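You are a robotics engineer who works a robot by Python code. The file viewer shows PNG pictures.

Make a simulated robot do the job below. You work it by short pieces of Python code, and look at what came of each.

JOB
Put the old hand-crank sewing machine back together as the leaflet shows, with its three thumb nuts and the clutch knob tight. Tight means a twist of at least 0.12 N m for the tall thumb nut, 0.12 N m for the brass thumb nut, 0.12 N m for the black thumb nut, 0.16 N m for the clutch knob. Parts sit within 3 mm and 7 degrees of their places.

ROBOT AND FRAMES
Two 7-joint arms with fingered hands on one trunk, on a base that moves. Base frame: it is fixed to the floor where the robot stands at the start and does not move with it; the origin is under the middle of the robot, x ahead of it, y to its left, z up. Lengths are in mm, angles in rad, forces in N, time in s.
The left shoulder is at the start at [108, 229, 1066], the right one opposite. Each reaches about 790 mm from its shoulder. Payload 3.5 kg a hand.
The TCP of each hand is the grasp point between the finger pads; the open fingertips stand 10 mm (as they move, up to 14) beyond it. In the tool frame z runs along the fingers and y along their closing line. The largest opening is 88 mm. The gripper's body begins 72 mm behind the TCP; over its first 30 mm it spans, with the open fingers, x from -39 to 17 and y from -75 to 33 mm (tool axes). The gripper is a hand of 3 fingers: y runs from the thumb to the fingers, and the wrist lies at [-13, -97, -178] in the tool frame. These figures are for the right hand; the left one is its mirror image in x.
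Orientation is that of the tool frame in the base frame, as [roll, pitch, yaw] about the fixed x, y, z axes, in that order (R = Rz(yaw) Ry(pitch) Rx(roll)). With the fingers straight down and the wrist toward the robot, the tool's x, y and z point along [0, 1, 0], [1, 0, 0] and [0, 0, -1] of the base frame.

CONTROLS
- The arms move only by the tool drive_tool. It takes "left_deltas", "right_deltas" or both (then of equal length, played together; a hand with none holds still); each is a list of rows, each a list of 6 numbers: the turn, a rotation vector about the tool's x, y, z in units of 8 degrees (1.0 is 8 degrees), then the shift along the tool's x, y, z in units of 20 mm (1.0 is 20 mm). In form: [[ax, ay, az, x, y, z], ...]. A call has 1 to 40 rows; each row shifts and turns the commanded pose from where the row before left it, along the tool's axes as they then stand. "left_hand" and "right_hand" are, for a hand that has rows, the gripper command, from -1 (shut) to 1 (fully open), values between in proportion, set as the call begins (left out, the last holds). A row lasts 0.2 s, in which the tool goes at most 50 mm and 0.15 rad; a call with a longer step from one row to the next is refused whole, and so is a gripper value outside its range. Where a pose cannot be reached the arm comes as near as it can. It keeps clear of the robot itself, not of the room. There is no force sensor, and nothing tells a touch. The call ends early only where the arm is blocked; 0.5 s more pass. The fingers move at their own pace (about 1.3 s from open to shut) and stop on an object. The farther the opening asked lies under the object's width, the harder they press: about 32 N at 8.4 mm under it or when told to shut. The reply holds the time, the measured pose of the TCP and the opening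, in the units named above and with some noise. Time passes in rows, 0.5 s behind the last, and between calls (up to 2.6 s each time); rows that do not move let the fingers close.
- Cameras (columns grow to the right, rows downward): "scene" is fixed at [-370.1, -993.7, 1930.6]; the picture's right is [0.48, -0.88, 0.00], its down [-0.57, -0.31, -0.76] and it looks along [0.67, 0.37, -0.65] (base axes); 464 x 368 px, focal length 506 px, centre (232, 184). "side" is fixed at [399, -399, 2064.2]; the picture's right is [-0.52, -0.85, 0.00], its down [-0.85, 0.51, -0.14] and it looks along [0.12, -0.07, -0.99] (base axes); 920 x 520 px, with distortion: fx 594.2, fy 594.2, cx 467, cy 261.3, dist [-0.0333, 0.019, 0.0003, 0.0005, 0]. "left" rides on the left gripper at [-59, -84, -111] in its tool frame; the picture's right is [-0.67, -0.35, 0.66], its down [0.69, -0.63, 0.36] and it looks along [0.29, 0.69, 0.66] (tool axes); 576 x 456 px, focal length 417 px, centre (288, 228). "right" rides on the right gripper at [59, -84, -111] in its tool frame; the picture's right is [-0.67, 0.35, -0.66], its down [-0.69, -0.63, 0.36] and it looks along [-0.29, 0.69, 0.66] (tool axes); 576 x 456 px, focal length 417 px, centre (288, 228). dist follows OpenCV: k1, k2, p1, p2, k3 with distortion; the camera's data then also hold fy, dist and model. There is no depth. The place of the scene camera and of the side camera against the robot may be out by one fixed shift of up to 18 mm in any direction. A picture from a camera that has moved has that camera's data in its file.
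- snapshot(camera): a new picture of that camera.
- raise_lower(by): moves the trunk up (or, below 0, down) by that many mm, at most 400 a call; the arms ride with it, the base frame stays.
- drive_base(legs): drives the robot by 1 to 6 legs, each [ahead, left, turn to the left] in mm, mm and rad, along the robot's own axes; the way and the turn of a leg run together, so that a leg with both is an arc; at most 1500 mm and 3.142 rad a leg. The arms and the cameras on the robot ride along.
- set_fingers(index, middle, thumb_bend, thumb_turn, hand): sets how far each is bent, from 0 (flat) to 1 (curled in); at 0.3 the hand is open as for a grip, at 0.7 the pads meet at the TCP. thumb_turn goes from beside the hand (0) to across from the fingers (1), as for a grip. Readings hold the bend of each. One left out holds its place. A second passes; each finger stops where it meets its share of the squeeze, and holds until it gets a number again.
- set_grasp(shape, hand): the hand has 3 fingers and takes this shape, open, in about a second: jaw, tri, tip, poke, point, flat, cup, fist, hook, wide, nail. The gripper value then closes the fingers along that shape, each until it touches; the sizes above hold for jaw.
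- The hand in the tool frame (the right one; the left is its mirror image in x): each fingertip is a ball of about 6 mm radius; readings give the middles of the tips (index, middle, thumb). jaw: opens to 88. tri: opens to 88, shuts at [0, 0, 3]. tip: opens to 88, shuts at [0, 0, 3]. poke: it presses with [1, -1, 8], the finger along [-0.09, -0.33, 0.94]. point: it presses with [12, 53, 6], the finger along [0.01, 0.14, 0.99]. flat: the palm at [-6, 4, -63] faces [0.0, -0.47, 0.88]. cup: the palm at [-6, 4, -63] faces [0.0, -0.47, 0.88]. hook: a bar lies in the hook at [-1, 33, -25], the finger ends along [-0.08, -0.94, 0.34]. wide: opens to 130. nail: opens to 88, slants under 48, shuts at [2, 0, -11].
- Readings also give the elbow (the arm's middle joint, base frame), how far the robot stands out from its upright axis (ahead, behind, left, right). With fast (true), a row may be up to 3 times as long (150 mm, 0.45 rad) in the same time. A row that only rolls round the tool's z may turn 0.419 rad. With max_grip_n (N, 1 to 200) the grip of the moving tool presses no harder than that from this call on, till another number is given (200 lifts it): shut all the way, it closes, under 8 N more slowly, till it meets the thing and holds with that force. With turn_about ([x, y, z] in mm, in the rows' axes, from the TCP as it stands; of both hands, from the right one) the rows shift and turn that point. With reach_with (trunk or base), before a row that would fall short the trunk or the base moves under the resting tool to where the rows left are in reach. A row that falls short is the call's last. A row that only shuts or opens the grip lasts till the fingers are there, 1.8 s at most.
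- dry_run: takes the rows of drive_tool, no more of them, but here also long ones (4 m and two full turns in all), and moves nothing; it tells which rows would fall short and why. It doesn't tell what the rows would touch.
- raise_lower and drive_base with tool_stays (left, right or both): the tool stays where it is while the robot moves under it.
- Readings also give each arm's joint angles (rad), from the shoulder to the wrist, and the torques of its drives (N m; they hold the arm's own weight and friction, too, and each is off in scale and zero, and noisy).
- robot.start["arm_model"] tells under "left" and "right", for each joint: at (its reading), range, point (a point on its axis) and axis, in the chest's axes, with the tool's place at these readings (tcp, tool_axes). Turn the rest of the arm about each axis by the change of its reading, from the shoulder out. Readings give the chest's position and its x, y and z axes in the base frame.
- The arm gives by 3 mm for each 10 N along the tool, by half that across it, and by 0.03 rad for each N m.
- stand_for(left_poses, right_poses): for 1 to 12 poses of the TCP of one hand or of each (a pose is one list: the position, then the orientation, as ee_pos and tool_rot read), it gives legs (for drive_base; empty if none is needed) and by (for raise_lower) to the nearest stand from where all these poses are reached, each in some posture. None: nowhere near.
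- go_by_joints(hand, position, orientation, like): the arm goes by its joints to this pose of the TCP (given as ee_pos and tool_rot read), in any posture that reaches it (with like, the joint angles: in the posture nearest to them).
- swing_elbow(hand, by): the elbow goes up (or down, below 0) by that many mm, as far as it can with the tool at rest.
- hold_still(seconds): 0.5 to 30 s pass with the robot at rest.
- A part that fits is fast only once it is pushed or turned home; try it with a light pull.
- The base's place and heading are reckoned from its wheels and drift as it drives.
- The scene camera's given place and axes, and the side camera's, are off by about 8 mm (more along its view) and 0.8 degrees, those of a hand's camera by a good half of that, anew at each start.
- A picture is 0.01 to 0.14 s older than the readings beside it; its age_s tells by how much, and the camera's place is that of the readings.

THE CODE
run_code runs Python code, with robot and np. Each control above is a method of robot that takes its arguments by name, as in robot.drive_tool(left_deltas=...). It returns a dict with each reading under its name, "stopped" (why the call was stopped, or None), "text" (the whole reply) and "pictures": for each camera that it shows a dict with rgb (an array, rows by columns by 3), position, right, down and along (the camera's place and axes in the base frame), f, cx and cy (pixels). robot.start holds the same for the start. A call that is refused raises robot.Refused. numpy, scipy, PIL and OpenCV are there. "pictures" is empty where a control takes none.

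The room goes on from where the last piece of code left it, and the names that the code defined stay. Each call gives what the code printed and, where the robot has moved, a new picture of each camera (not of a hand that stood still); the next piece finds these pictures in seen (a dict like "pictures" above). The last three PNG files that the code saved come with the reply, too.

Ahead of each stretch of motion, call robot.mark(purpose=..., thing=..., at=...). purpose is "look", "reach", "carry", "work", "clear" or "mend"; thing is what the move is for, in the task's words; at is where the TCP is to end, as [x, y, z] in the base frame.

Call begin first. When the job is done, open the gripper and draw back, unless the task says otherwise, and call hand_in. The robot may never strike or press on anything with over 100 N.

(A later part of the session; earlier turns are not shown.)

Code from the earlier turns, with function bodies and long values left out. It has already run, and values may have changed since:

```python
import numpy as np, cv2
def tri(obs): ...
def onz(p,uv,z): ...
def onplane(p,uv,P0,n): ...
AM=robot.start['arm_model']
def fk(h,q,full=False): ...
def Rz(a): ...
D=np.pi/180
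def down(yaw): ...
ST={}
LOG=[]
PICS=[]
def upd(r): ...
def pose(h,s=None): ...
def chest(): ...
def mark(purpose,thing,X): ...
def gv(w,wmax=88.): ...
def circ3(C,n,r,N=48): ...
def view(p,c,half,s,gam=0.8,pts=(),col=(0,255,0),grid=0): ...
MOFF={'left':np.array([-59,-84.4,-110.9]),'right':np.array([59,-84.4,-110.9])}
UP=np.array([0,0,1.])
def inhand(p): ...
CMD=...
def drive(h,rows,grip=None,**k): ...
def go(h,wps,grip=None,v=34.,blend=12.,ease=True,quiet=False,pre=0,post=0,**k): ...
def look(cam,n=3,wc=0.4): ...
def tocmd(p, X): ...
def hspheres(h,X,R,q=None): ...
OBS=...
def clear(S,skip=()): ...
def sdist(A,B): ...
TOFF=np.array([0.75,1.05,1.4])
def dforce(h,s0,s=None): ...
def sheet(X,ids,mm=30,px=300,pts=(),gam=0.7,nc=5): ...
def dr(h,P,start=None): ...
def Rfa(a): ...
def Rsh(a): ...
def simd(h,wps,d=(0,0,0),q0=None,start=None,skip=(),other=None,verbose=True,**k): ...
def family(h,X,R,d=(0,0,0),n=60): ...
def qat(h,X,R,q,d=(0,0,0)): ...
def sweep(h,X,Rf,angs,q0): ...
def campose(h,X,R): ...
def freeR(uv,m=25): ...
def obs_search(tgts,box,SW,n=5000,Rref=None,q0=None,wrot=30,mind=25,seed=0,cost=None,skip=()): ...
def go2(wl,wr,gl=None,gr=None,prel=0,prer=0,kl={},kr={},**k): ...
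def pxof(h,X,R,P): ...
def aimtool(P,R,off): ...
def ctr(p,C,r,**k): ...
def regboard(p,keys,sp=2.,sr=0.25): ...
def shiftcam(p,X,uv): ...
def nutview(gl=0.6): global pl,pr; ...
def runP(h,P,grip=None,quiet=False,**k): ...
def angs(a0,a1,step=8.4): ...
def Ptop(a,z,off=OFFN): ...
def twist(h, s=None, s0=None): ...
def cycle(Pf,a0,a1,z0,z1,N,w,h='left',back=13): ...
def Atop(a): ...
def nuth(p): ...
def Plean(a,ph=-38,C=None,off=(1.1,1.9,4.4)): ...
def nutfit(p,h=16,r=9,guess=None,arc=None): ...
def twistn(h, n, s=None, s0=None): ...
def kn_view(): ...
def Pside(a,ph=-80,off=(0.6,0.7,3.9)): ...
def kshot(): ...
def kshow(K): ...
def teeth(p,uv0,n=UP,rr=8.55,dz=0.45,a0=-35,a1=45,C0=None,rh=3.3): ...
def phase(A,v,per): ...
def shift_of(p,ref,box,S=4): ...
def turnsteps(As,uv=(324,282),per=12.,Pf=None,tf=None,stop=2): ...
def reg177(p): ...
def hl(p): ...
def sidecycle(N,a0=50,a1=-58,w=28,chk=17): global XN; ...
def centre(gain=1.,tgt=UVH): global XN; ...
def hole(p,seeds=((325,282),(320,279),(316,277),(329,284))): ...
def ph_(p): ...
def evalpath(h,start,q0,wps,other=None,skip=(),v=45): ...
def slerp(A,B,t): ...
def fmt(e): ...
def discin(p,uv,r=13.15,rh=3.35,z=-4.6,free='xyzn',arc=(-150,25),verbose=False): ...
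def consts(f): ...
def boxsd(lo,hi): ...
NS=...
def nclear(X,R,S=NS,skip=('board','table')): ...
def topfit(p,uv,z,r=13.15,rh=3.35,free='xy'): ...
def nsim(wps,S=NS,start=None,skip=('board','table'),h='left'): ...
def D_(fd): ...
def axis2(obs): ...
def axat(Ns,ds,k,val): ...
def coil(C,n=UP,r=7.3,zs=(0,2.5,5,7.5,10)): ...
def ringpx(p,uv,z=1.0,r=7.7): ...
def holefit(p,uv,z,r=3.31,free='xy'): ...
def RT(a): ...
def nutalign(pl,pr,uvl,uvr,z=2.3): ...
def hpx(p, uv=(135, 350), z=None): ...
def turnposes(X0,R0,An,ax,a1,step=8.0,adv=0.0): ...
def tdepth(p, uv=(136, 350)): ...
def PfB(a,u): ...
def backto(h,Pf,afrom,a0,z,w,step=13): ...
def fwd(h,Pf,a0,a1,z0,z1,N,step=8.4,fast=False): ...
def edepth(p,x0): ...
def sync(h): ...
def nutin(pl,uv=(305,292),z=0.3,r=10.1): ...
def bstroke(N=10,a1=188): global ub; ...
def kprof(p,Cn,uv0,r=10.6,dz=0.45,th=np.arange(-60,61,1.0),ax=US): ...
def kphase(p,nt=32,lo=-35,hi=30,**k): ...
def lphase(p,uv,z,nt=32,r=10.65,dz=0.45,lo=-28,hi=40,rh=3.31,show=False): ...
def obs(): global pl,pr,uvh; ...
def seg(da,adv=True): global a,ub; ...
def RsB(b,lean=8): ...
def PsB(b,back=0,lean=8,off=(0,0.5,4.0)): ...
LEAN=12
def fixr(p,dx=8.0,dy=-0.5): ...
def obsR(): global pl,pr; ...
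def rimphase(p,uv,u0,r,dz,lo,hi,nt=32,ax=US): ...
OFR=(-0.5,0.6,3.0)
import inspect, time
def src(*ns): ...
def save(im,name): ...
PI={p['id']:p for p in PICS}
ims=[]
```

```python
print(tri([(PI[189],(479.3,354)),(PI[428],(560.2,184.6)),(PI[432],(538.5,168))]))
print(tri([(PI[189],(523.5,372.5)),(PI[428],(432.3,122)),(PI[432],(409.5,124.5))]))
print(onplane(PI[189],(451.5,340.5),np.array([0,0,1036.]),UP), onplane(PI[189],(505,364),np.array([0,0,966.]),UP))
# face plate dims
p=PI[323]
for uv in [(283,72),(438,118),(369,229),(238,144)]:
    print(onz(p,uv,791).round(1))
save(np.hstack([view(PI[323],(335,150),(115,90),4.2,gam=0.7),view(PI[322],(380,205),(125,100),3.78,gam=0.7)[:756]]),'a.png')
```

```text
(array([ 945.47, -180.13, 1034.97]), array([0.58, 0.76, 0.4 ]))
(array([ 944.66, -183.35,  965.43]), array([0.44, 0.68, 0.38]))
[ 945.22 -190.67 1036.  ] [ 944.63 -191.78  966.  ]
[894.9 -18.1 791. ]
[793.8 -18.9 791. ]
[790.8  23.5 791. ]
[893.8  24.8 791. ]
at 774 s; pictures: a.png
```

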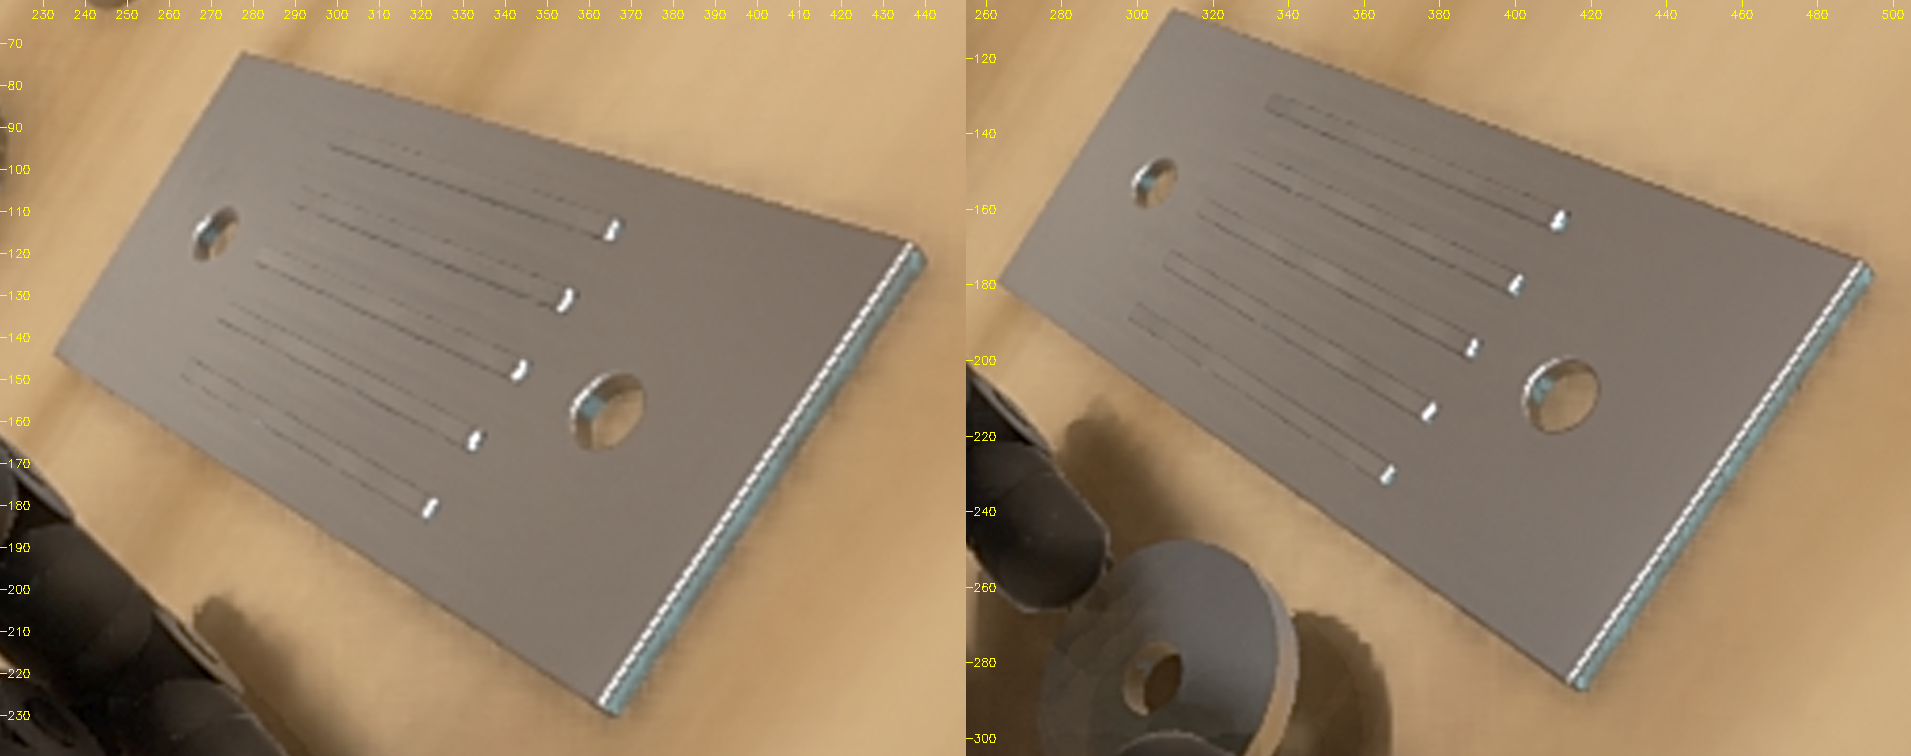

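```python
print(len(LOG), type(LOG[0]))
e=LOG[0]
print(e.keys() if hasattr(e,'keys') else e)
for i,e in enumerate(LOG):
    s=e if isinstance(e,dict) else e[-1]
    try:
        if 70<s['clock']<260:
            print(i,s['clock'],s['left_shape'],s['left_width'],pose('left',s)[0].round(0),np.array(s['left_fingertips']).round(0).tolist())
    except Exception as ex: print(i,ex); break
```

```text
ail 4.8 [958. 402. 794.] [[-3.0, 5.0, -11.0], [7.0, -3.0, -40.0], [-2.0, -10.0, -13.0]]
49 101.9 nail 0.2 [960. 402. 810.] [[-3.0, 5.0, -10.0], [7.0, -2.0, -49.0], [-1.0, -9.0, -11.0]]
50 103.8 nail 0.1 [950. 350. 896.] [[-3.0, 5.0, -10.0], [7.0, -2.0, -49.0], [-2.0, -9.0, -11.0]]
51 108.9 nail 1.4 [ 885. -215.  861.] [[-3.0, 3.0, -11.0], [7.0, -2.0, -49.0], [-3.0, -10.0, -11.0]]
52 110.8 nail 1.4 [ 891. -216.  854.] [[-3.0, 3.0, -11.0], [7.0, -2.0, -49.0], [-0.0, -10.0, -11.0]]
53 112.7 nail 2.3 [ 889. -215.  853.] [[-3.0, 3.0, -11.0], [7.0, -2.0, -49.0], [-0.0, -10.0, -12.0]]
54 113.7 nail 1.4 [ 888. -215.  853.] [[-3.0, 5.0, -11.0], [7.0, -2.0, -49.0], [-1.0, -10.0, -12.0]]
55 115.4 nail 2.0 [ 889. -215.  852.] [[-3.0, 5.0, -11.0], [7.0, -2.0, -49.0], [-2.0, -10.0, -12.0]]
56 117.5 nail 1.5 [ 888. -214.  852.] [[-3.0, 5.0, -11.0], [7.0, -2.0, -49.0], [-3.0, -9.0, -11.0]]
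57 118.4 nail 1.9 [ 887. -214.  850.] [[-3.0, 5.0, -11.0], [7.0, -2.0, -49.0], [-2.0, -9.0, -11.0]]
58 119.6 nail 20.7 [ 887. -214.  850.] [[-2.0, 15.0, -12.0], [7.0, -4.0, -44.0], [-2.0, -17.0, -10.0]]
59 120.9 nail 20.3 [ 874. -210.  878.] [[-2.0, 16.0, -11.0], [7.0, -4.0, -40.0], [-2.0, -16.0, -11.0]]
60 123.1 nail 20.3 [ 874. -210.  878.] [[-2.0, 16.0, -11.0], [7.0, -4.0, -40.0], [-2.0, -16.0, -11.0]]
61 127.9 nail 20.3 [974. 191. 848.] [[-2.0, 16.0, -11.0], [7.0, -4.0, -40.0], [-2.0, -16.0, -11.0]]
62 128.8 tip 82.0 [973. 191. 848.] [[-1.0, 50.0, 1.0], [7.0, -4.0, -40.0], [0.0, -49.0, 1.0]]
63 130.8 tip 29.1 [974. 188. 797.] [[-0.0, 19.0, 3.0], [7.0, -3.0, -39.0], [0.0, -20.0, 3.0]]
64 132.5 tip 12.7 [974. 188. 797.] [[1.0, 12.0, 3.0], [6.0, -3.0, -44.0], [-0.0, -10.0, 2.0]]
65 134.1 tip 12.9 [977. 188. 843.] [[0.0, 13.0, 3.0], [8.0, -2.0, -49.0], [-0.0, -10.0, 2.0]]
66 139.1 tip 12.9 [ 946. -218.  863.] [[-0.0, 11.0, 3.0], [8.0, -2.0, -49.0], [-0.0, -10.0, 2.0]]
67 140.5 tip 12.9 [ 946. -218.  860.] [[-0.0, 11.0, 3.0], [8.0, -2.0, -49.0], [1.0, -10.0, 2.0]]
68 142.0 tip 12.8 [ 942. -215.  859.] [[-0.0, 11.0, 3.0], [8.0, -2.0, -49.0], [1.0, -9.0, 2.0]]
69 143.8 tip 14.0 [ 943. -216.  859.] [[-0.0, 11.0, 3.0], [8.0, -0.0, -50.0], [2.0, -10.0, 2.0]]
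70 145.4 tip 13.9 [ 942. -217.  855.] [[-0.0, 11.0, 3.0], [8.0, -0.0, -50.0], [-0.0, -10.0, 2.0]]
71 146.6 tip 23.3 [ 943. -216.  856.] [[-0.0, 16.0, 3.0], [8.0, -0.0, -50.0], [1.0, -15.0, 0.0]]
72 148.4 tip 26.7 [ 921. -216.  877.] [[-1.0, 18.0, 3.0], [8.0, -2.0, -41.0], [-0.0, -19.0, 2.0]]
73 153.1 tip 67.9 [939. 280. 843.] [[-0.0, 40.0, 3.0], [8.0, -3.0, -40.0], [-0.0, -42.0, 3.0]]
74 154.4 tip 67.9 [946. 269. 801.] [[-0.0, 40.0, 3.0], [8.0, -3.0, -40.0], [-0.0, -42.0, 3.0]]
75 156.1 tip 44.2 [946. 269. 801.] [[-0.0, 26.0, 3.0], [7.0, -3.0, -45.0], [0.0, -32.0, 4.0]]
76 157.6 tip 43.7 [947. 270. 844.] [[-0.0, 26.0, 3.0], [8.0, -3.0, -49.0], [0.0, -32.0, 4.0]]
77 162.7 tip 0.1 [ 948. -222.  867.] [[-1.0, 4.0, 3.0], [8.0, -3.0, -39.0], [0.0, -7.0, 3.0]]
78 166.6 tip 68.4 [936. 215. 930.] [[0.0, 39.0, 3.0], [8.0, -3.0, -39.0], [-0.0, -41.0, 3.0]]
79 167.5 nail 81.0 [936. 215. 930.] [[0.0, 48.0, 2.0], [8.0, -3.0, -39.0], [0.0, -50.0, 1.0]]
80 173.6 nail 55.8 [891. -88. 798.] [[0.0, 34.0, -6.0], [8.0, -3.0, -39.0], [0.0, -33.0, -7.0]]
81 175.1 nail 51.2 [893. -89. 779.] [[-0.0, 32.0, -8.0], [7.0, -3.0, -40.0], [0.0, -33.0, -9.0]]
82 176.4 nail 42.7 [892. -88. 777.] [[-0.0, 28.0, -11.0], [7.0, -4.0, -44.0], [0.0, -29.0, -10.0]]
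83 177.7 nail 42.7 [891. -87. 793.] [[0.0, 28.0, -10.0], [7.0, -2.0, -48.0], [-1.0, -28.0, -11.0]]
84 180.9 nail 42.1 [ 950. -169.  867.] [[0.0, 28.0, -10.0], [6.0, -1.0, -49.0], [-1.0, -28.0, -11.0]]
85 182.8 nail 42.1 [ 945. -221.  864.] [[0.0, 28.0, -10.0], [6.0, -1.0, -49.0], [-1.0, -28.0, -11.0]]
86 184.3 nail 42.1 [ 945. -220.  854.] [[0.0, 28.0, -10.0], [6.0, -1.0, -49.0], [-1.0, -28.0, -11.0]]
87 184.5 nail 42.1 [ 945. -220.  854.] [[0.0, 28.0, -10.0], [6.0, -1.0, -49.0], [-1.0, -28.0, -11.0]]
88 185.6 nail 50.6 [ 945. -220.  854.] [[-0.0, 31.0, -9.0], [7.0, -4.0, -45.0], [-1.0, -32.0, -8.0]]
89 186.3 nail 50.8 [ 945. -217.  858.] [[0.0, 32.0, -8.0], [7.0, -3.0, -43.0], [-0.0, -32.0, -9.0]]
90 189.4 nail 31.9 [ 946. -217.  853.] [[-2.0, 22.0, -11.0], [7.0, -3.0, -40.0], [-1.0, -24.0, -12.0]]
91 190.5 nail 32.3 [ 947. -214.  860.] [[-2.0, 22.0, -11.0], [7.0, -3.0, -40.0], [-0.0, -24.0, -11.0]]
92 192.6 nail 50.8 [ 947. -223.  855.] [[0.0, 31.0, -10.0], [7.0, -3.0, -40.0], [0.0, -33.0, -10.0]]
93 194.0 nail 43.3 [ 946. -222.  855.] [[-1.0, 28.0, -10.0], [7.0, -3.0, -45.0], [-2.0, -28.0, -10.0]]
94 195.0 nail 43.4 [ 945. -221.  854.] [[-1.0, 28.0, -10.0], [8.0, -3.0, -48.0], [-2.0, -28.0, -10.0]]
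95 196.0 nail 50.2 [ 945. -222.  854.] [[-2.0, 31.0, -8.0], [7.0, -3.0, -44.0], [-2.0, -32.0, -9.0]]
96 202.2 nail 50.4 [984. 113. 868.] [[-0.0, 31.0, -10.0], [7.0, -4.0, -39.0], [-0.0, -32.0, -10.0]]
97 203.1 tip 76.5 [984. 113. 868.] [[0.0, 50.0, 2.0], [7.0, -4.0, -39.0], [0.0, -49.0, 1.0]]
98 205.0 tip 21.7 [984. 112. 805.] [[1.0, 18.0, 5.0], [8.0, -2.0, -40.0], [0.0, -20.0, 2.0]]
99 206.3 tip 8.5 [982. 113. 804.] [[-2.0, 8.0, 3.0], [8.0, -2.0, -43.0], [-0.0, -9.0, 2.0]]
100 208.2 tip 8.8 [983. 115. 870.] [[-1.0, 10.0, 4.0], [7.0, -3.0, -50.0], [-2.0, -10.0, 1.0]]
101 213.4 tip 8.7 [ 885. -167.  872.] [[-1.0, 10.0, 4.0], [7.0, -3.0, -50.0], [-2.0, -10.0, 1.0]]
102 214.7 tip 8.4 [ 886. -168.  867.] [[-1.0, 10.0, 4.0], [7.0, -3.0, -50.0], [-1.0, -9.0, 2.0]]
103 216.2 tip 28.1 [ 886. -168.  867.] [[0.0, 19.0, 4.0], [7.0, -4.0, -40.0], [0.0, -24.0, 2.0]]
104 216.9 tip 28.1 [ 885. -168.  871.] [[1.0, 18.0, 3.0], [7.0, -4.0, -40.0], [-0.0, -21.0, 2.0]]
105 220.7 tip 26.7 [ 877. -159.  868.] [[1.0, 18.0, 3.0], [7.0, -4.0, -40.0], [-1.0, -20.0, 3.0]]
106 221.6 tip 26.7 [ 879. -162.  870.] [[1.0, 18.0, 3.0], [7.0, -4.0, -40.0], [-1.0, -20.0, 3.0]]
107 222.9 tip 7.5 [ 879. -162.  870.] [[-2.0, 2.0, 0.0], [7.0, -2.0, -42.0], [-1.0, -5.0, 1.0]]
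108 226.0 tip 0.2 [ 960. -217.  871.] [[-2.0, -2.0, 3.0], [7.0, -3.0, -40.0], [7.0, -0.0, 0.0]]
109 227.5 tip 0.2 [ 967. -211.  877.] [[-2.0, -2.0, 3.0], [7.0, -3.0, -40.0], [7.0, -0.0, 0.0]]
110 231.2 tip 23.9 [ 962. -151.  882.] [[-0.0, 19.0, 4.0], [7.0, -3.0, -40.0], [-0.0, -21.0, 3.0]]
111 232.4 tip 23.9 [ 962. -151.  873.] [[-0.0, 19.0, 4.0], [7.0, -3.0, -40.0], [-0.0, -21.0, 3.0]]
112 233.9 tip 7.3 [ 962. -151.  873.] [[0.0, 10.0, 4.0], [7.0, -3.0, -45.0], [-0.0, -11.0, 3.0]]
113 237.0 tip 7.2 [ 959. -218.  879.] [[-1.0, 9.0, 3.0], [7.0, -2.0, -47.0], [1.0, -10.0, 2.0]]
114 237.6 tip 7.2 [ 954. -220.  879.] [[-1.0, 9.0, 3.0], [7.0, -2.0, -47.0], [1.0, -10.0, 2.0]]
115 238.9 tip 7.2 [ 954. -220.  887.] [[-1.0, 9.0, 3.0], [7.0, -2.0, -47.0], [1.0, -10.0, 2.0]]
116 240.6 tip 5.9 [ 953. -222.  893.] [[-2.0, 7.0, 3.0], [7.0, -3.0, -48.0], [0.0, -8.0, 3.0]]
117 242.0 tip 6.4 [ 952. -223.  892.] [[-2.0, -0.0, 0.0], [7.0, -3.0, -48.0], [-4.0, -1.0, -0.0]]
118 243.4 tip 26.5 [ 955. -219.  889.] [[-0.0, 19.0, 3.0], [8.0, -3.0, -40.0], [-0.0, -21.0, 2.0]]
119 245.0 tip 26.4 [ 962. -213.  870.] [[0.0, 19.0, 3.0], [8.0, -3.0, -40.0], [-0.0, -21.0, 3.0]]
120 246.5 tip 5.3 [ 962. -213.  870.] [[-2.0, 9.0, 4.0], [9.0, -3.0, -43.0], [-0.0, -9.0, 3.0]]
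121 247.4 tip 6.4 [ 958. -214.  877.] [[-1.0, 9.0, 2.0], [8.0, -3.0, -49.0], [0.0, -9.0, 2.0]]
122 249.1 tip 5.7 [ 960. -213.  885.] [[-1.0, 9.0, 2.0], [9.0, -2.0, -48.0], [0.0, -11.0, 4.0]]
123 250.8 tip 5.6 [ 961. -214.  892.] [[-1.0, 7.0, 3.0], [8.0, -1.0, -49.0], [1.0, -10.0, 3.0]]
124 251.4 tip 4.7 [ 960. -213.  892.] [[-1.0, 7.0, 3.0], [8.0, -1.0, -49.0], [1.0, -9.0, 4.0]]
125 252.3 tip 4.7 [ 960. -213.  892.] [[-1.0, 7.0, 3.0], [8.0, -1.0, -49.0], [1.0, -9.0, 4.0]]
126 254.0 tip 4.7 [ 960. -213.  892.] [[-1.0, 7.0, 3.0], [8.0, -1.0, -49.0], [1.0, -9.0, 4.0]]
127 255.5 tip 4.7 [ 960. -213.  892.] [[-1.0, 7.0, 3.0], [8.0, -1.0, -49.0], [1.0, -9.0, 4.0]]
128 256.9 tip 4.7 [ 960. -213.  892.] [[-1.0, 7.0, 3.0], [8.0, -1.0, -49.0], [1.0, -9.0, 4.0]]
129 258.5 tip 4.7 [ 960. -213.  892.] [[-3.0, 8.0, 3.0], [8.0, -1.0, -49.0], [0.0, -9.0, 3.0]]
at 774 s; pictures: none, as the robot has not moved
```

```python
FS=np.array([945.3,-180.1,1035.0]); FP=np.array([944.8,-183.3,965.2]); FV=-191.8
VS=np.array([0.009,1,0]); VS/=np.linalg.norm(VS)
def RF(a): return Rz(-0.5*D)@Rfa(a)
print(RF(90).round(2),RF(-90).round(2))
q=np.array(ST['left_joint angles'])
Xh=np.array([847.,4,840]); 
P,Q=simd('left',[(np.array([815.,-200,1020]),slerp(CMD['left'][1],down(-89),0.25)),(np.array([835.,-60,950]),slerp(CMD['left'][1],down(-89),0.75)),(Xh,down(-89))],skip=('fplate',))
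qh=Q[-1]
P2,Q2=simd('left',[(np.array([847.,4,783]),down(-89))],start=(Xh,down(-89)),q0=qh,skip=('fplate','board','table'))
NS48=NS.copy(); NS48[:5,1]+=np.array([11,9,7,5,2]); NS48[6:11,1]-=np.array([12,10,8,5,2])
print(nclear(np.array([847.,4,783]),down(-89),NS48,skip=('board','table','fplate')))
S=hspheres('left',np.array([847.,4,783]),down(-89)); print(np.c_[S,OBS['crank'](S[:,:3])-S[:,3],OBS['wheel'](S[:,:3])-S[:,3]].round())
```

```text
[[ 0.   -1.   -0.01]
 [-0.    0.01 -1.  ]
 [ 1.    0.    0.  ]] [[ 0.    1.   -0.01]
 [-0.   -0.01 -1.  ]
 [-1.    0.    0.  ]]
left rows 19 err 0.1 dq 0.12 m 0.17 min|q6| 1.07 q [ 0.92  1.02 -1.03  2.02  1.77 -1.07 -0.23] elb [ 717.  350. 1050.] 
    clear [(33.2, 'tstud', 0, 0), (30.5, 'crank', 6, 18)] 
left rows 4 err 0.1 dq 0.05 m 0.51 min|q6| 1.01 q [ 0.83  0.94 -1.06  1.91  1.68 -1.01 -0.34] elb [ 708.  340. 1017.] 
    clear [(10.5, 'crank', 9, 3)] 
[(12.0, 'wheel', 9), (17.9, 'crank', 11), (83.3, 'knob', 13)]
[[847. -10. 783.   9.  73.  71.]
 [847.  18. 783.   9.  46.  43.]
 [849. -22. 805.  11.  82.  80.]
 [847.  29. 805.  11.  34.  30.]
 [852. -26. 831.  15.  81.  81.]
 [854.  -1. 823.  14.  57.  56.]
 [846.  42. 831.  16.  18.  15.]
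 [850.  -6. 859.  25.  52.  60.]
 [850.  19. 875.  28.  28.  47.]
 [841.  49. 855.  21.  11.  21.]
 [851.  44. 893.  32.  15.  45.]
 [859.  69. 918.  43.  19.  55.]
 [858. 101. 961.  50.  57.  91.]
 [782.  97. 903.  18.  76.  69.]
 [811.  83. 913.  14.  62.  80.]]
at 774 s; pictures: none, as the robot has not moved
```

```python
Ra=down(-89); Rb=RF(-90)
wc=[(np.array([847.,4,850]),Ra),(np.array([880.,-40,930]),slerp(Ra,Rb,0.4)),(np.array([935.,-110,990]),slerp(Ra,Rb,0.9)),(np.array([945.,-160,1000]),Rb)]
P3,Q3=simd('left',wc,start=(np.array([847.,4,783]),Ra),q0=Q2[-1],skip=('fplate','board','table'))
P4,Q4=simd('left',[(np.array([945.,-197,1000]),Rb)],start=wc[-1],q0=Q3[-1],skip=('head',))
# nut roll range
Xn=np.array([945.3,-183,1035.])
for a0,a1 in ((-90,-200),(-90,60)):
    q=Q4[-1]
    for a in np.arange(a0,a1+np.sign(a1-a0),10*np.sign(a1-a0)):
        q=qat('left',Xn,RF(a),q); S=hspheres('left',Xn,RF(a),q); lo,hi=np.array(AM['left']['range']).T
        pc,Rc=chest(); e=np.linalg.norm(Rc@fk('left',q)[0]+pc-Xn)
        if a%30==0: print(a,q.round(2),round(e,1),np.minimum(q-lo,hi-q).min().round(2),clear(S,('head','topnut','fpin')))
```

```text
left rows 25 err 0.2 dq 0.19 m 0.49 min|q6| 0.02 q [ 1.09  0.81 -1.28  1.92  2.25  0.52  0.22] elb [ 765.  288. 1042.] 
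    clear [(11.7, 'crank', 9, 0), (23.9, 'head', 0, 24)] 
left rows 4 err 0.0 dq 0.04 m 0.57 min|q6| 0.53 q [ 1.15  0.7  -1.32  1.86  2.29  0.59  0.15] elb [ 781.  256. 1041.] 
    clear [(21.7, 'fpin', 5, 3)] 
-90 [ 1.23  0.79 -1.33  1.95  2.4   0.61  0.13] 0.0 0.47 (38.3, 'arm', 0)
-120 [ 1.65  0.86 -1.68  1.99  2.83  0.54  0.57] 0.1 0.03 (37.1, 'arm', 0)
-150 [ 1.99  0.82 -1.97  1.9   2.82  0.12  1.51] 0.0 0.04 (36.3, 'arm', 0)
-180 [ 1.87  0.82 -1.78  1.7   2.83 -0.48  2.17] 0.1 0.03 (36.0, 'arm', 0)
-90 [ 1.23  0.79 -1.33  1.95  2.4   0.61  0.13] 0.0 0.47 (38.3, 'arm', 0)
-60 [ 0.95  0.64 -1.08  1.78  1.53  0.45  0.35] 0.0 0.73 (37.2, 'arm', 1)
-30 [ 1.04  0.6  -1.19  1.55  0.75  0.83  0.53] 0.0 0.97 (36.4, 'arm', 1)
0 [ 1.13  0.53 -1.23  1.28  0.27  1.23  0.34] 0.0 0.93 (36.0, 'arm', 1)
30 [ 1.23  0.45 -1.22  1.04 -0.13  1.57  0.02] 0.0 0.86 (36.3, 'arm', 1)
60 [ 1.33  0.43 -1.22  0.91 -0.47  1.79 -0.37] 0.1 0.83 (36.2, 'leaflet', 12)
at 774 s; pictures: none, as the robot has not moved
```

```python
SWf=np.vstack([sweep('left',np.array([945.3,-186,1035.]),RF,np.arange(-110,111,20),Q4[-1]),hspheres('left',np.array([945.,-197,1000]),Rb,Q4[-1]),hspheres('left',np.array([945.,-150,1000]),Rb,Q4[-1])])
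OBS.pop('tspring',None); OBS['brass']=boxsd((884,-281,1012),(914,-255,1038))
t0=time.time()
out=obs_search(np.array([FS,FP,FS+[0,25,0]]),[(850,1000),(-195,-150),(1110,1230)],SWf,n=6000,mind=22,wrot=40,cost=lambda c:0.5*abs(c[0]-945))
print(time.time()-t0)
```

```text
35
194 c [ 969. -187. 1179.] X [1033. -198. 1042.] rot 52 q [ 1.7  0.4 -0.9  0.9  2.1 -2.3  0.2] [[69.0, 122.0]] (42.3, 'head', 3) 32
201 c [ 929. -193. 1195.] X [1024. -191. 1078.] rot 45 q [ 1.6  0.6 -0.8  1.3  2.  -2.2  0.3] [[69.0, 142.0]] (38.9, 'head', 1) 38
217 c [ 952. -190. 1209.] X [1026. -208. 1079.] rot 56 q [ 1.7  0.5 -1.   1.1  2.2 -2.4  0.3] [[129.0, 93.0]] (42.5, 'head', 0) 42
219 c [ 951. -176. 1211.] X [1016. -199. 1076.] rot 57 q [ 1.8  0.5 -1.   1.   2.3 -2.4  0.4] [[130.0, 143.0]] (32.7, 'head', 0) 32
230 c [ 937. -186. 1227.] X [1011. -191. 1095.] rot 48 q [ 1.7  0.6 -0.9  1.2  2.2 -2.2  0.5] [[94.0, 205.0]] (38.0, 'topnut', 1) 42
230 c [ 981. -185. 1206.] X [1032. -188. 1064.] rot 53 q [ 1.8  0.4 -1.   0.7  2.3 -2.4  0.1] [[101.0, 136.0]] (45.6, 'head', 1) 31
8.720118522644043
at 774 s; pictures: none, as the robot has not moved
```

```python
out=obs_search(np.array([FS,FP,FS+[0,25,0]]),[(790,930),(-188,-150),(1050,1220)],SWf,n=9000,mind=20,wrot=40,seed=3)
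for yaw,X in ((-20,(880,-255,1070)),(-10,(890,-250,1090)),(0,(880,-235,1075)),(-30,(870,-270,1060))):
    R=down(yaw); X=np.array(X,float); q=qat('right',X,R,np.array(ST['right_joint angles'])); S=hspheres('right',X,R,q)
    print(yaw,X,(X+R@MOFF['right']).round(),pxof('right',X,R,np.array([FS,FP])).round().tolist(),[freeR(u,30) for u in pxof('right',X,R,np.array([FS,FP]))],q.round(1),clear(S),round(sdist(S,SWf)))
```

```text
62
194 c [ 868. -160. 1159.] X [1001. -192. 1095.] rot 67 q [ 1.6  0.6 -1.   1.7  1.7 -2.4  0.7] [[110.0, 119.0]] (26.7, 'topnut', 3) 31
200 c [ 925. -151. 1189.] X [1011. -190. 1071.] rot 60 q [ 1.7  0.6 -1.   1.3  2.  -2.2  0.8] [[68.0, 232.0]] (20.6, 'head', 1) 34
203 c [ 903. -185. 1194.] X [1017. -199. 1095.] rot 55 q [ 1.6  0.6 -0.9  1.5  1.9 -2.2  0.4] [[102.0, 97.0]] (41.1, 'topnut', 3) 42
203 c [ 900. -185. 1194.] X [1016. -181. 1097.] rot 55 q [ 1.6  0.6 -0.9  1.5  1.9 -2.2  0.2] [[104.0, 102.0]] (44.9, 'head', 0) 30
206 c [ 896. -185. 1197.] X [1003. -204. 1092.] rot 53 q [ 1.6  0.7 -0.9  1.5  2.  -2.2  0.5] [[117.0, 141.0]] (27.2, 'topnut', 1) 39
207 c [ 921. -174. 1198.] X [1008. -210. 1080.] rot 59 q [ 1.7  0.6 -1.   1.3  2.1 -2.3  0.6] [[130.0, 129.0]] (27.4, 'head', 1) 38
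-20 [ 880. -255. 1070.] [ 821. -171. 1181.] [[100.0, 117.0], [58.0, 194.0]] [np.True_, np.True_] [ 1.6  1.1 -1.   2.3  2.1 -2.4  2.7] (21.0, 'head', 0) 71
-10 [ 890. -250. 1090.] [ 817. -177. 1201.] [[119.0, 158.0], [76.0, 220.0]] [np.True_, np.True_] [ 1.5  1.1 -0.9  2.3  2.  -2.3  2.4] (23.3, 'head', 0) 68
0 [ 880. -235. 1075.] [ 796. -176. 1186.] [[198.0, 155.0], [142.0, 215.0]] [np.True_, np.True_] [ 1.4  1.1 -0.8  2.3  2.  -2.2  2.2] (16.6, 'head', 0) 53
-30 [ 870. -270. 1060.] [ 826. -177. 1171.] [[30.0, 72.0], [0.0, 168.0]] [False, False] [ 1.6  1.1 -1.1  2.3  2.2 -2.5  3. ] (13.1, 'brass', 0) 88
at 774 s; pictures: none, as the robot has not moved
```

```python
XO=np.array([872.,-226,1085]); RO2=down(0)
wr=[PsB(13.5,32,LEAN,OFR),(XO,RO2)]
wl=[(np.array([812.,-205,1020]),slerp(CMD['left'][1],down(-89),0.2)),(np.array([832.,-60,950]),slerp(CMD['left'][1],down(-89),0.75)),(np.array([847.,4,835]),down(-89))]
Pl,Ql=simd('left',wl,skip=('fplate',)); Pr,Qr=simd('right',wr,skip=('brass','tstud'),v=14)
n=max(len(Pl),len(Pr))
print([round(sdist(hspheres('left',*Pl[min(i,len(Pl)-1)],Ql[min(i,len(Pl)-1)]),hspheres('right',*Pr[min(i,len(Pr)-1)],Qr[min(i,len(Pr)-1)]))) for i in range(n)])
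print(sdist(hspheres('right',XO,RO2,Qr[-1]),SWf), pxof('right',XO,RO2,np.array([FS,FP])))
print(dr('left',Pl)['text'][:300]); print(dr('right',Pr)['text'][:300])
```

```text
left rows 19 err 0.1 dq 0.13 m 0.16 min|q6| 1.06 q [ 0.92  1.02 -1.04  2.01  1.76 -1.06 -0.24] elb [ 717.  349. 1048.] 
    clear [(33.9, 'tstud', 0, 0), (27.2, 'crank', 6, 18)] 
right rows 42 err 0.2 dq 0.07 m 0.15 min|q6| 1.7 q [ 1.55  1.08 -0.89  2.31  1.98 -2.17  2.23] elb [ 756. -518. 1199.] 
    clear [(16.1, 'arm', 1, 0), (22.2, 'head', 0, 19)] 
[39, 47, 62, 76, 86, 97, 106, 113, 119, 125, 134, 143, 153, 166, 184, 206, 230, 248, 256, 256, 255, 255, 254, 254, 254, 253, 253, 253, 252, 252, 252, 251, 251, 251, 251, 250, 250, 250, 249, 248, 247, 247]
57.15439234255409 [[208.35 168.59]
 [153.67 223.07]]
every row is in reach
left fingertips at the last pose, as now bent (base frame): [[669.0, -509.0, 831.0], [682.0, -517.0, 832.0], [702.0, -474.0, 832.0]]
Traceback (most recent call last):
  File "code416", line 8, in <module>
    print(dr('left',Pl)['text'][:300]); print(dr('right',Pr)['text'][:300])
                                              ~~^^^^^^^^^^^^
  File "code227", line 4, in dr
    X0,R0=start or CMD[h];return robot.dry_run(**{h+'_deltas':rows_of(X0,R0,P)})
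                                 ~~~~~~~~~~~~~^^^^^^^^^^^^^^^^^^^^^^^^^^^^^^^^^^
Refused: the rows must be a list of 1 to 40 entries
at 774 s; pictures: scene, side
```

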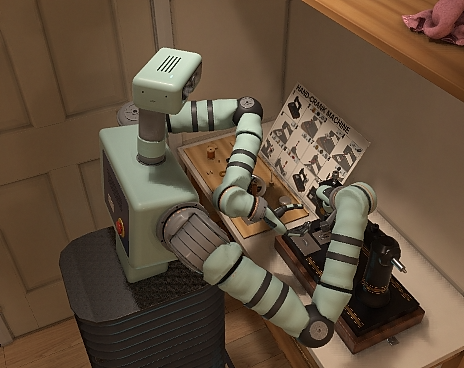

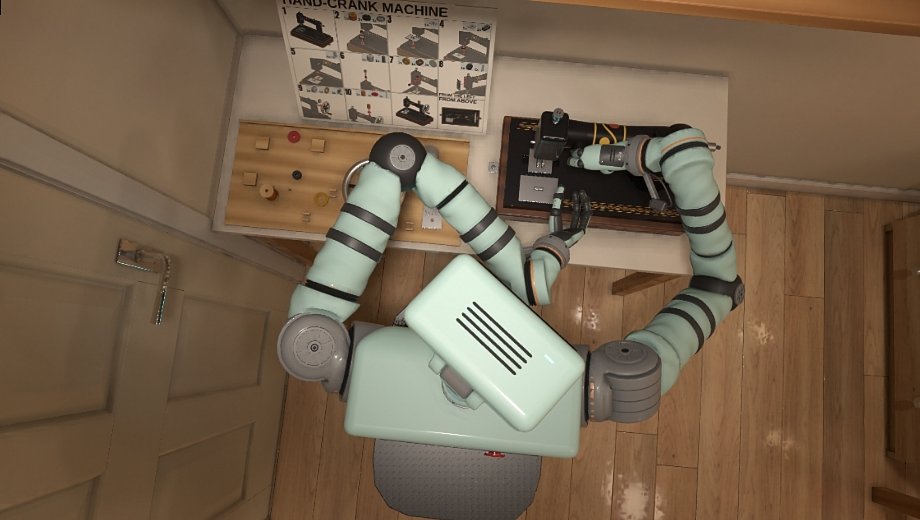

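```python
mark('clear','brass thumb nut',XO)
drive('right',[[0]*6],grip=gv(36)); print(ST['right_width'],sync('right'),sync('left'))
mark('reach','face plate',[847,4,783])
r=go2(wl,wr,prel=1,kr={'v':30})
upd(robot.set_grasp(shape='nail',hand='left')); print(ST['left_width'],ST['clock'])
pl=look('left'); pr=look('right'); print(pl['id'],pr['id'])
```

```text
37.5 (array([ 0.6, -0.2, -0.8]), array([ 0., -0., -0.])) (array([-0.1,  0.4,  0.1]), array([-0.,  0., -0.]))
left t 780.5 cmd [847.   4. 835.] rd [ 1.3 -0.5  0.5] G [ 0.7 -0.5 -0.1] rot [-0.1  0.1  0. ] w 32.5 F [-0.  -0.2  0.5] t567 [ 0.04 -0.04 -0.02]
     elb [ 717.  351. 1046.] q [ 0.91  1.02 -1.02  2.02  1.75 -1.07 -0.22]
right t 780.5 cmd [ 872. -226. 1085.] rd [-0.6 -0.1 -0.2] G [-0.7 -1.3  0.3] rot [-0.1 -0.1 -0.1] w 37.4 tq [10.2, 3.68, 4.74, -1.19, -0.33, -0.11, 0.03]
     elb [ 756. -518. 1208.] q [ 1.58  1.09 -0.91  2.33  1.99 -2.15  2.24]
81.2 781.4
460 461
at 782 s; pictures: scene, right, left, side
```

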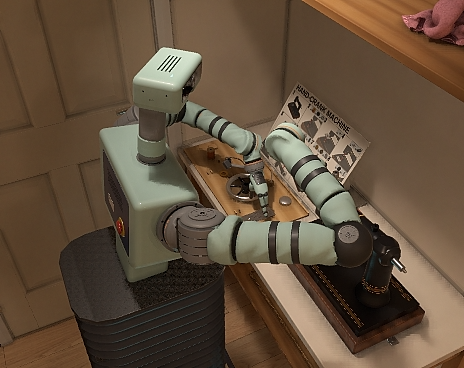

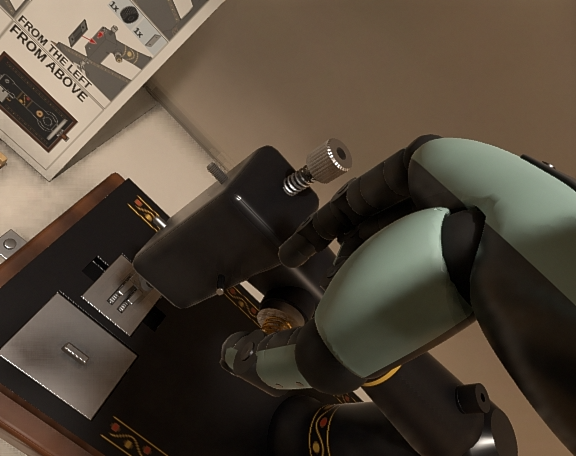

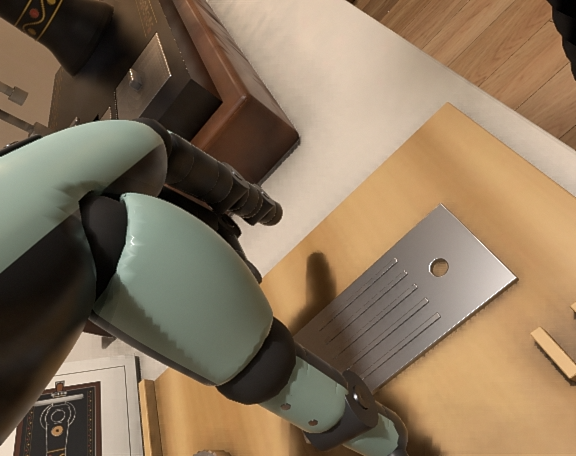

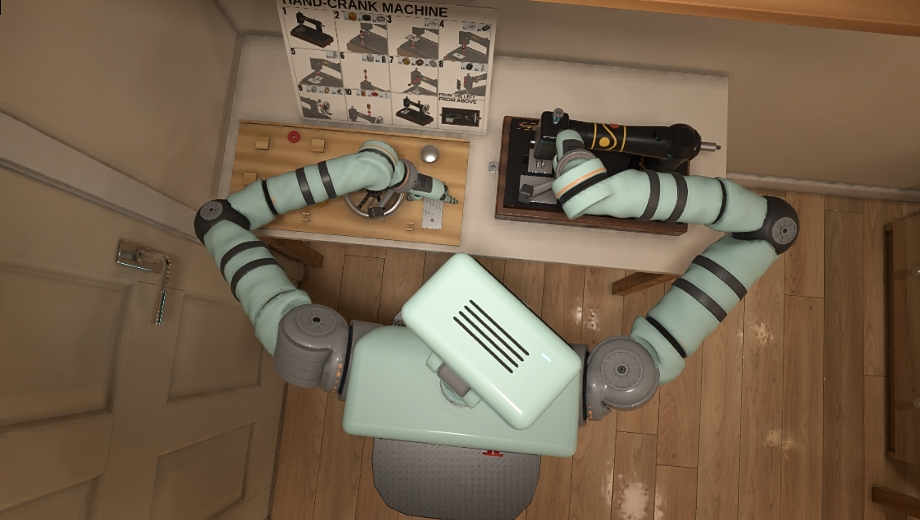

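```python
def plate_model(C,R,L=105,W=42.5,n=30):
    C=np.array(C,float);ex,ey=R[:,0],R[:,1]
    t=np.linspace(-.5,.5,n)[:,None]
    E=[C+ex*L*t+ey*W/2,C+ex*L*t-ey*W/2,C+ey*W*t[::2]+ex*L/2,C+ey*W*t[::2]-ex*L/2]
    return np.vstack(E+[circ3(C+s*ex*35,R[:,2],3.5,16) for s in(1,-1)])
M=plate_model([847,4.1,791],Rz(1.1*D))
save(view(pl,(420,300),(120,110),6,gam=0.7,pts=[M]),'a.png')
for z in (790,791,792):
    a=onz(pl,(441.5,203.5),z);b=onz(pl,(517.5,279),z);h=onz(pl,(439,267.5),z)
    print(z,a.round(1),b.round(1),h.round(1),np.linalg.norm(a-b).round(1))
save(view(pr,(200,200),(70,60),8,gam=0.5,pts=[[FS],[FP]]),'b.png')
```

```text
790 [795.7 -18.4 790. ] [795.1  25.5 790. ] [813.2   3.4 790. ] 43.9
791 [795.7 -17.8 791. ] [795.1  25.9 791. ] [813.1   4.  791. ] 43.6
792 [795.7 -17.1 792. ] [795.1  26.3 792. ] [813.    4.5 792. ] 43.3
at 782 s; pictures: a.png, b.png
```

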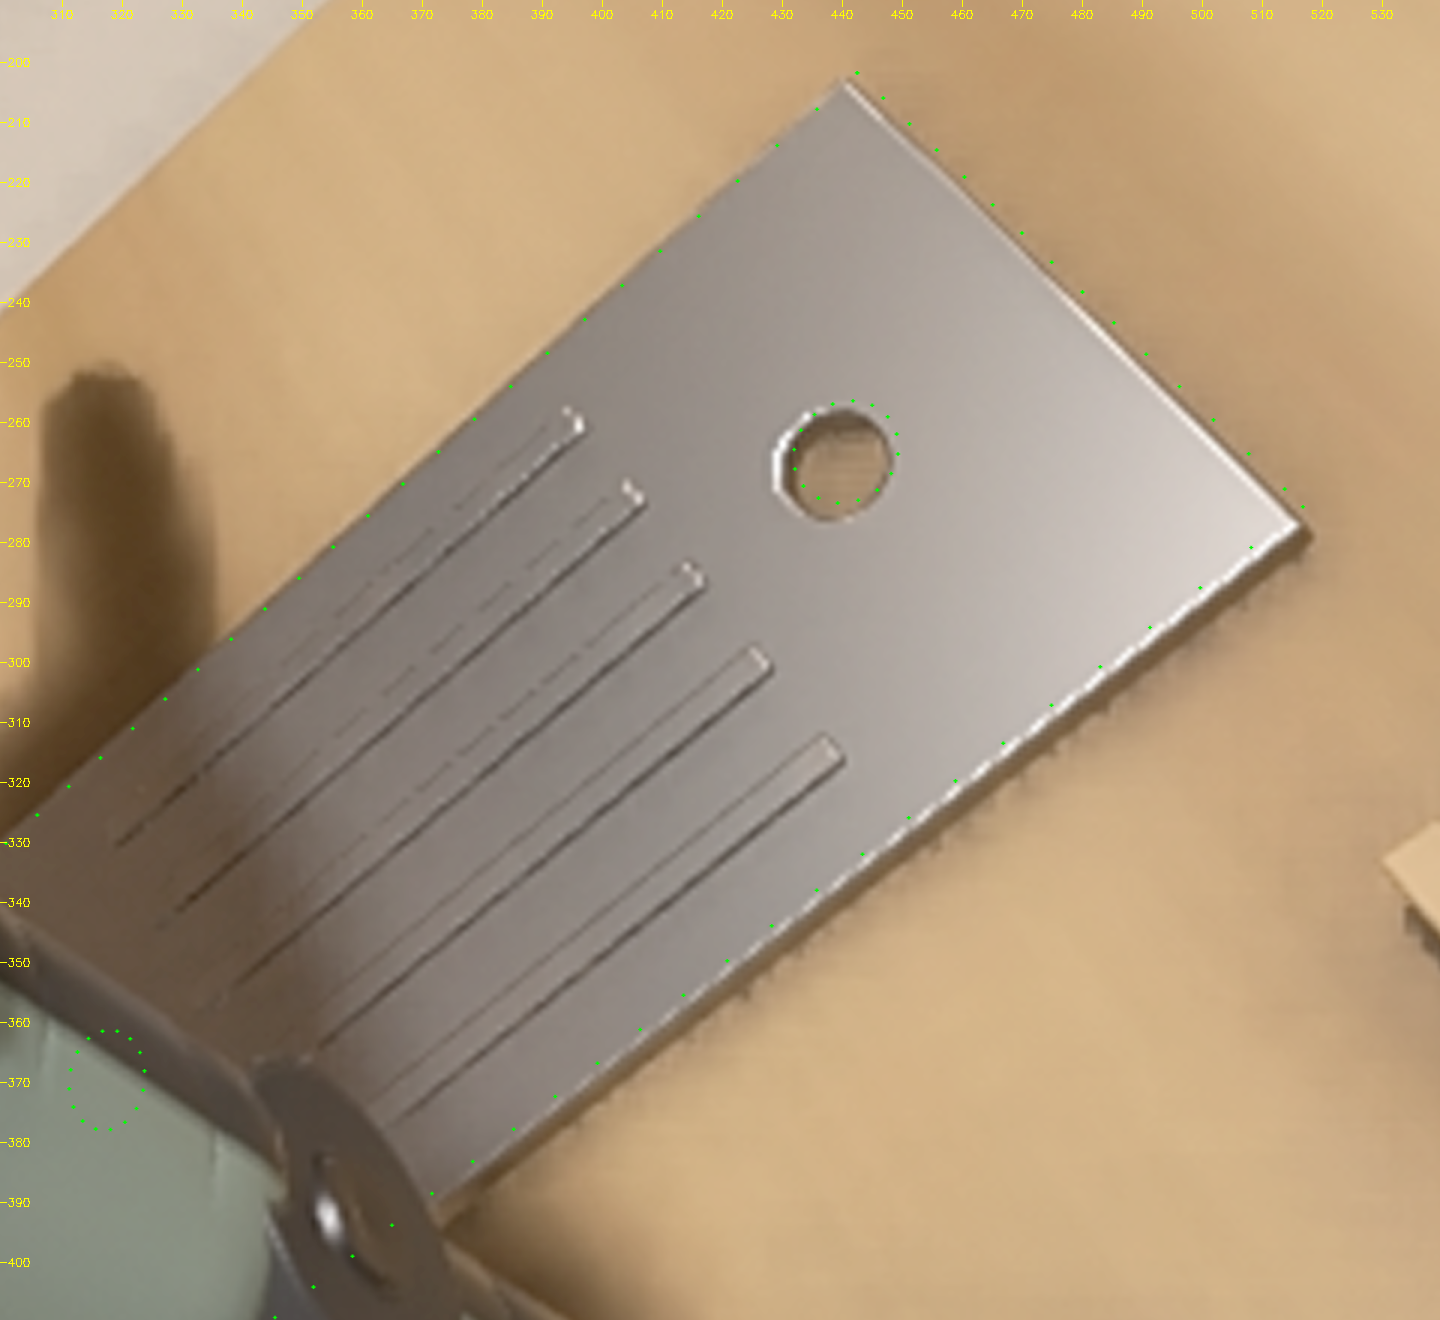

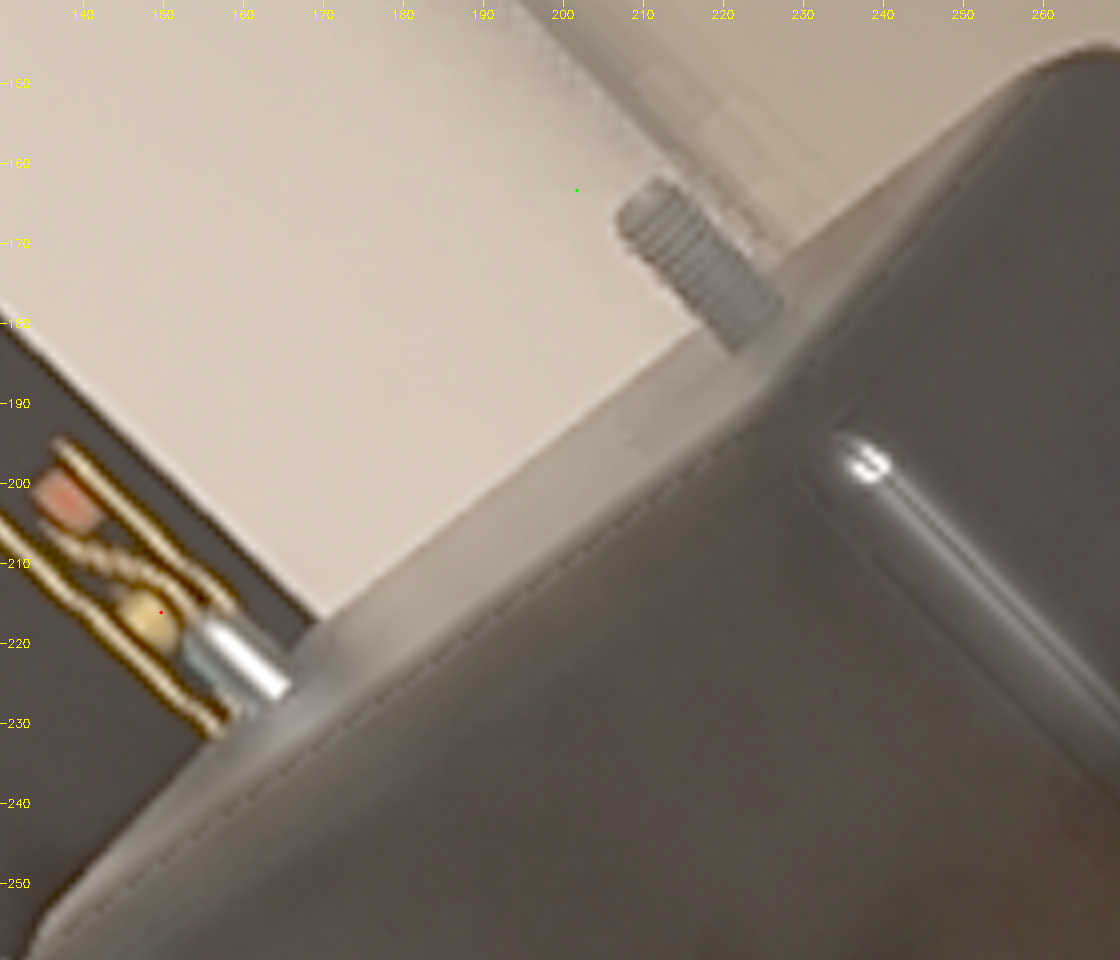

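```python
import linecache
for i,e in enumerate(LOG):
    s=e if isinstance(e,dict) else e[-1]
    if s['left_shape']=='nail' and (s['clock']>400 or 165<s['clock']<180):
        print(i,s['clock'],s['left_width'],pose('left',s)[0].round(1),np.array(s['left_fingertips']).round(0).tolist())
```

```text
79 167.5 81.0 [936.2 214.6 929.9] [[0.0, 48.0, 2.0], [8.0, -3.0, -39.0], [0.0, -50.0, 1.0]]
80 173.6 55.8 [891.  -87.7 797.9] [[0.0, 34.0, -6.0], [8.0, -3.0, -39.0], [0.0, -33.0, -7.0]]
81 175.1 51.2 [892.8 -89.  778.6] [[-0.0, 32.0, -8.0], [7.0, -3.0, -40.0], [0.0, -33.0, -9.0]]
82 176.4 42.7 [891.5 -88.2 777.3] [[-0.0, 28.0, -11.0], [7.0, -4.0, -44.0], [0.0, -29.0, -10.0]]
83 177.7 42.7 [891.4 -87.4 793.4] [[0.0, 28.0, -10.0], [7.0, -2.0, -48.0], [-1.0, -28.0, -11.0]]
264 487.4 78.9 [ 954.4 -216.7 1088.3] [[0.0, 46.0, 4.0], [8.0, -2.0, -42.0], [0.0, -45.0, 3.0]]
265 493.2 25.5 [934.7 334.9 801.3] [[-2.0, 18.0, -10.0], [7.0, -3.0, -39.0], [-2.0, -19.0, -12.0]]
266 494.5 25.5 [934.3 338.1 784.5] [[-2.0, 18.0, -10.0], [7.0, -3.0, -39.0], [-2.0, -19.0, -12.0]]
267 495.0 25.4 [933.6 337.4 782.4] [[-2.0, 18.0, -10.0], [7.0, -3.0, -39.0], [-2.0, -19.0, -12.0]]
268 495.6 25.1 [933.9 337.  782.3] [[-2.0, 18.0, -10.0], [7.0, -3.0, -39.0], [-2.0, -19.0, -12.0]]
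269 496.7 21.3 [934.1 336.6 783.5] [[-2.0, 16.0, -11.0], [7.0, -3.0, -44.0], [-1.0, -17.0, -12.0]]
270 497.2 21.0 [934.1 336.9 783.5] [[-2.0, 16.0, -11.0], [7.0, -3.0, -47.0], [-2.0, -16.0, -12.0]]
271 498.8 18.8 [932.5 337.1 811.4] [[-2.0, 16.0, -10.0], [7.0, -3.0, -46.0], [-2.0, -16.0, -11.0]]
272 500.7 18.8 [931.2 326.9 832.3] [[-2.0, 16.0, -10.0], [7.0, -3.0, -46.0], [-2.0, -16.0, -11.0]]
273 508.8 0.1 [ 869.5 -269.6 1027.4] [[-6.0, 1.0, -12.0], [6.0, -3.0, -49.0], [-2.0, -5.0, -11.0]]
274 514.5 24.4 [907.2 -40.6 960.5] [[-2.0, 20.0, -10.0], [7.0, -2.0, -40.0], [-2.0, -18.0, -10.0]]
275 518.0 24.4 [910.3  40.6 827.7] [[-2.0, 20.0, -10.0], [7.0, -2.0, -40.0], [-2.0, -18.0, -10.0]]
276 519.3 24.4 [908.3  41.5 787.7] [[-2.0, 20.0, -10.0], [7.0, -2.0, -40.0], [-2.0, -18.0, -10.0]]
277 519.8 24.4 [907.3  42.9 785.2] [[-2.0, 20.0, -10.0], [7.0, -2.0, -40.0], [-2.0, -18.0, -10.0]]
278 520.2 24.3 [907.4  43.  785. ] [[-2.0, 20.0, -10.0], [7.0, -2.0, -40.0], [-2.0, -18.0, -10.0]]
279 521.3 20.9 [907.5  42.9 784.7] [[-2.0, 16.0, -11.0], [7.0, -2.0, -45.0], [-2.0, -17.0, -12.0]]
280 522.3 19.0 [906.9  42.5 807.1] [[-2.0, 16.0, -10.0], [8.0, -2.0, -48.0], [-2.0, -18.0, -11.0]]
281 524.1 19.0 [816.7  47.8 807.9] [[-2.0, 16.0, -10.0], [8.0, -2.0, -48.0], [-2.0, -18.0, -11.0]]
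282 525.3 19.3 [797.2  53.  793. ] [[-2.0, 15.0, -11.0], [8.0, -2.0, -48.0], [-2.0, -18.0, -11.0]]
283 526.0 22.4 [797.3  53.2 792.6] [[-2.0, 16.0, -12.0], [8.0, -2.0, -48.0], [-2.0, -20.0, -12.0]]
284 526.8 33.1 [796.   53.2 809.1] [[-1.0, 23.0, -11.0], [7.0, -3.0, -40.0], [-1.0, -22.0, -12.0]]
297 556.7 75.4 [947.4 -28.8 823.6] [[0.0, 48.0, 2.0], [7.0, -4.0, -37.0], [-1.0, -49.0, 1.0]]
298 562.6 25.8 [947.2 -29.4 786.3] [[-2.0, 19.0, -11.0], [8.0, -3.0, -41.0], [-1.0, -19.0, -11.0]]
299 564.8 25.8 [948.  -27.2 783.5] [[-2.0, 18.0, -11.0], [8.0, -3.0, -41.0], [-1.0, -19.0, -11.0]]
300 565.8 19.5 [947.5 -28.3 784.5] [[-2.0, 15.0, -10.0], [8.0, -3.0, -41.0], [-2.0, -18.0, -11.0]]
301 566.8 18.3 [945.5 -27.5 805.2] [[-2.0, 15.0, -10.0], [8.0, -2.0, -48.0], [-1.0, -17.0, -11.0]]
302 569.3 18.3 [796.   53.7 792.2] [[-2.0, 15.0, -10.0], [7.0, -4.0, -48.0], [-2.0, -17.0, -11.0]]
303 570.7 32.7 [796.4  53.7 792. ] [[-2.0, 23.0, -10.0], [7.0, -3.0, -42.0], [-1.0, -23.0, -11.0]]
304 571.5 33.0 [796.6  52.3 806.4] [[-2.0, 23.0, -10.0], [7.0, -3.0, -40.0], [-1.0, -24.0, -11.0]]
408 781.4 81.2 [848.3   3.6 835.5] [[0.0, 47.0, 3.0], [8.0, -3.0, -36.0], [1.0, -48.0, 2.0]]
at 782 s; pictures: none, as the robot has not moved
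```

```python
Cf=tocmd(pl,np.array([848.0,4.7,791])); print(Cf)
Ra=down(-88.9); Xg=aimtool(Cf,Ra,(0,1.0,0)); Xg[2]=785.0
s0=ST.copy()
go('left',[(Xg+[0,0,14],Ra),(Xg,Ra)],grip=gv(46),v=9,blend=4,pre=1); print(dforce('left',s0),ST['left_fingertips'])
pl=look('left'); q=inhand(pl)
save(view(q,(340,270),(150,130),4,0.6,pts=[np.array(ST['left_fingertips'])+TOFF]),'a.png')
```

```text
[847.43   4.97 790.89]
left t 786.9 cmd [847.4   6.  785. ] rd [ 0.9 -2.3 -0.2] G [-0.  -0.5 -0.2] rot [-0.1  0.1 -0.1] w 46.1 F [ 0.5 -1.4 -1.4] t567 [ 0.12 -0.02 -0.04]
     elb [ 703.  343. 1016.] q [ 0.83  0.95 -1.05  1.93  1.67 -1.01 -0.33]
[ 0.9 -0.5 -0.9] [[-1.4, 29.0, -10.6], [6.5, -3.7, -39.1], [0.1, -28.6, -11.3]]
at 787 s; pictures: scene, left, side, a.png
```

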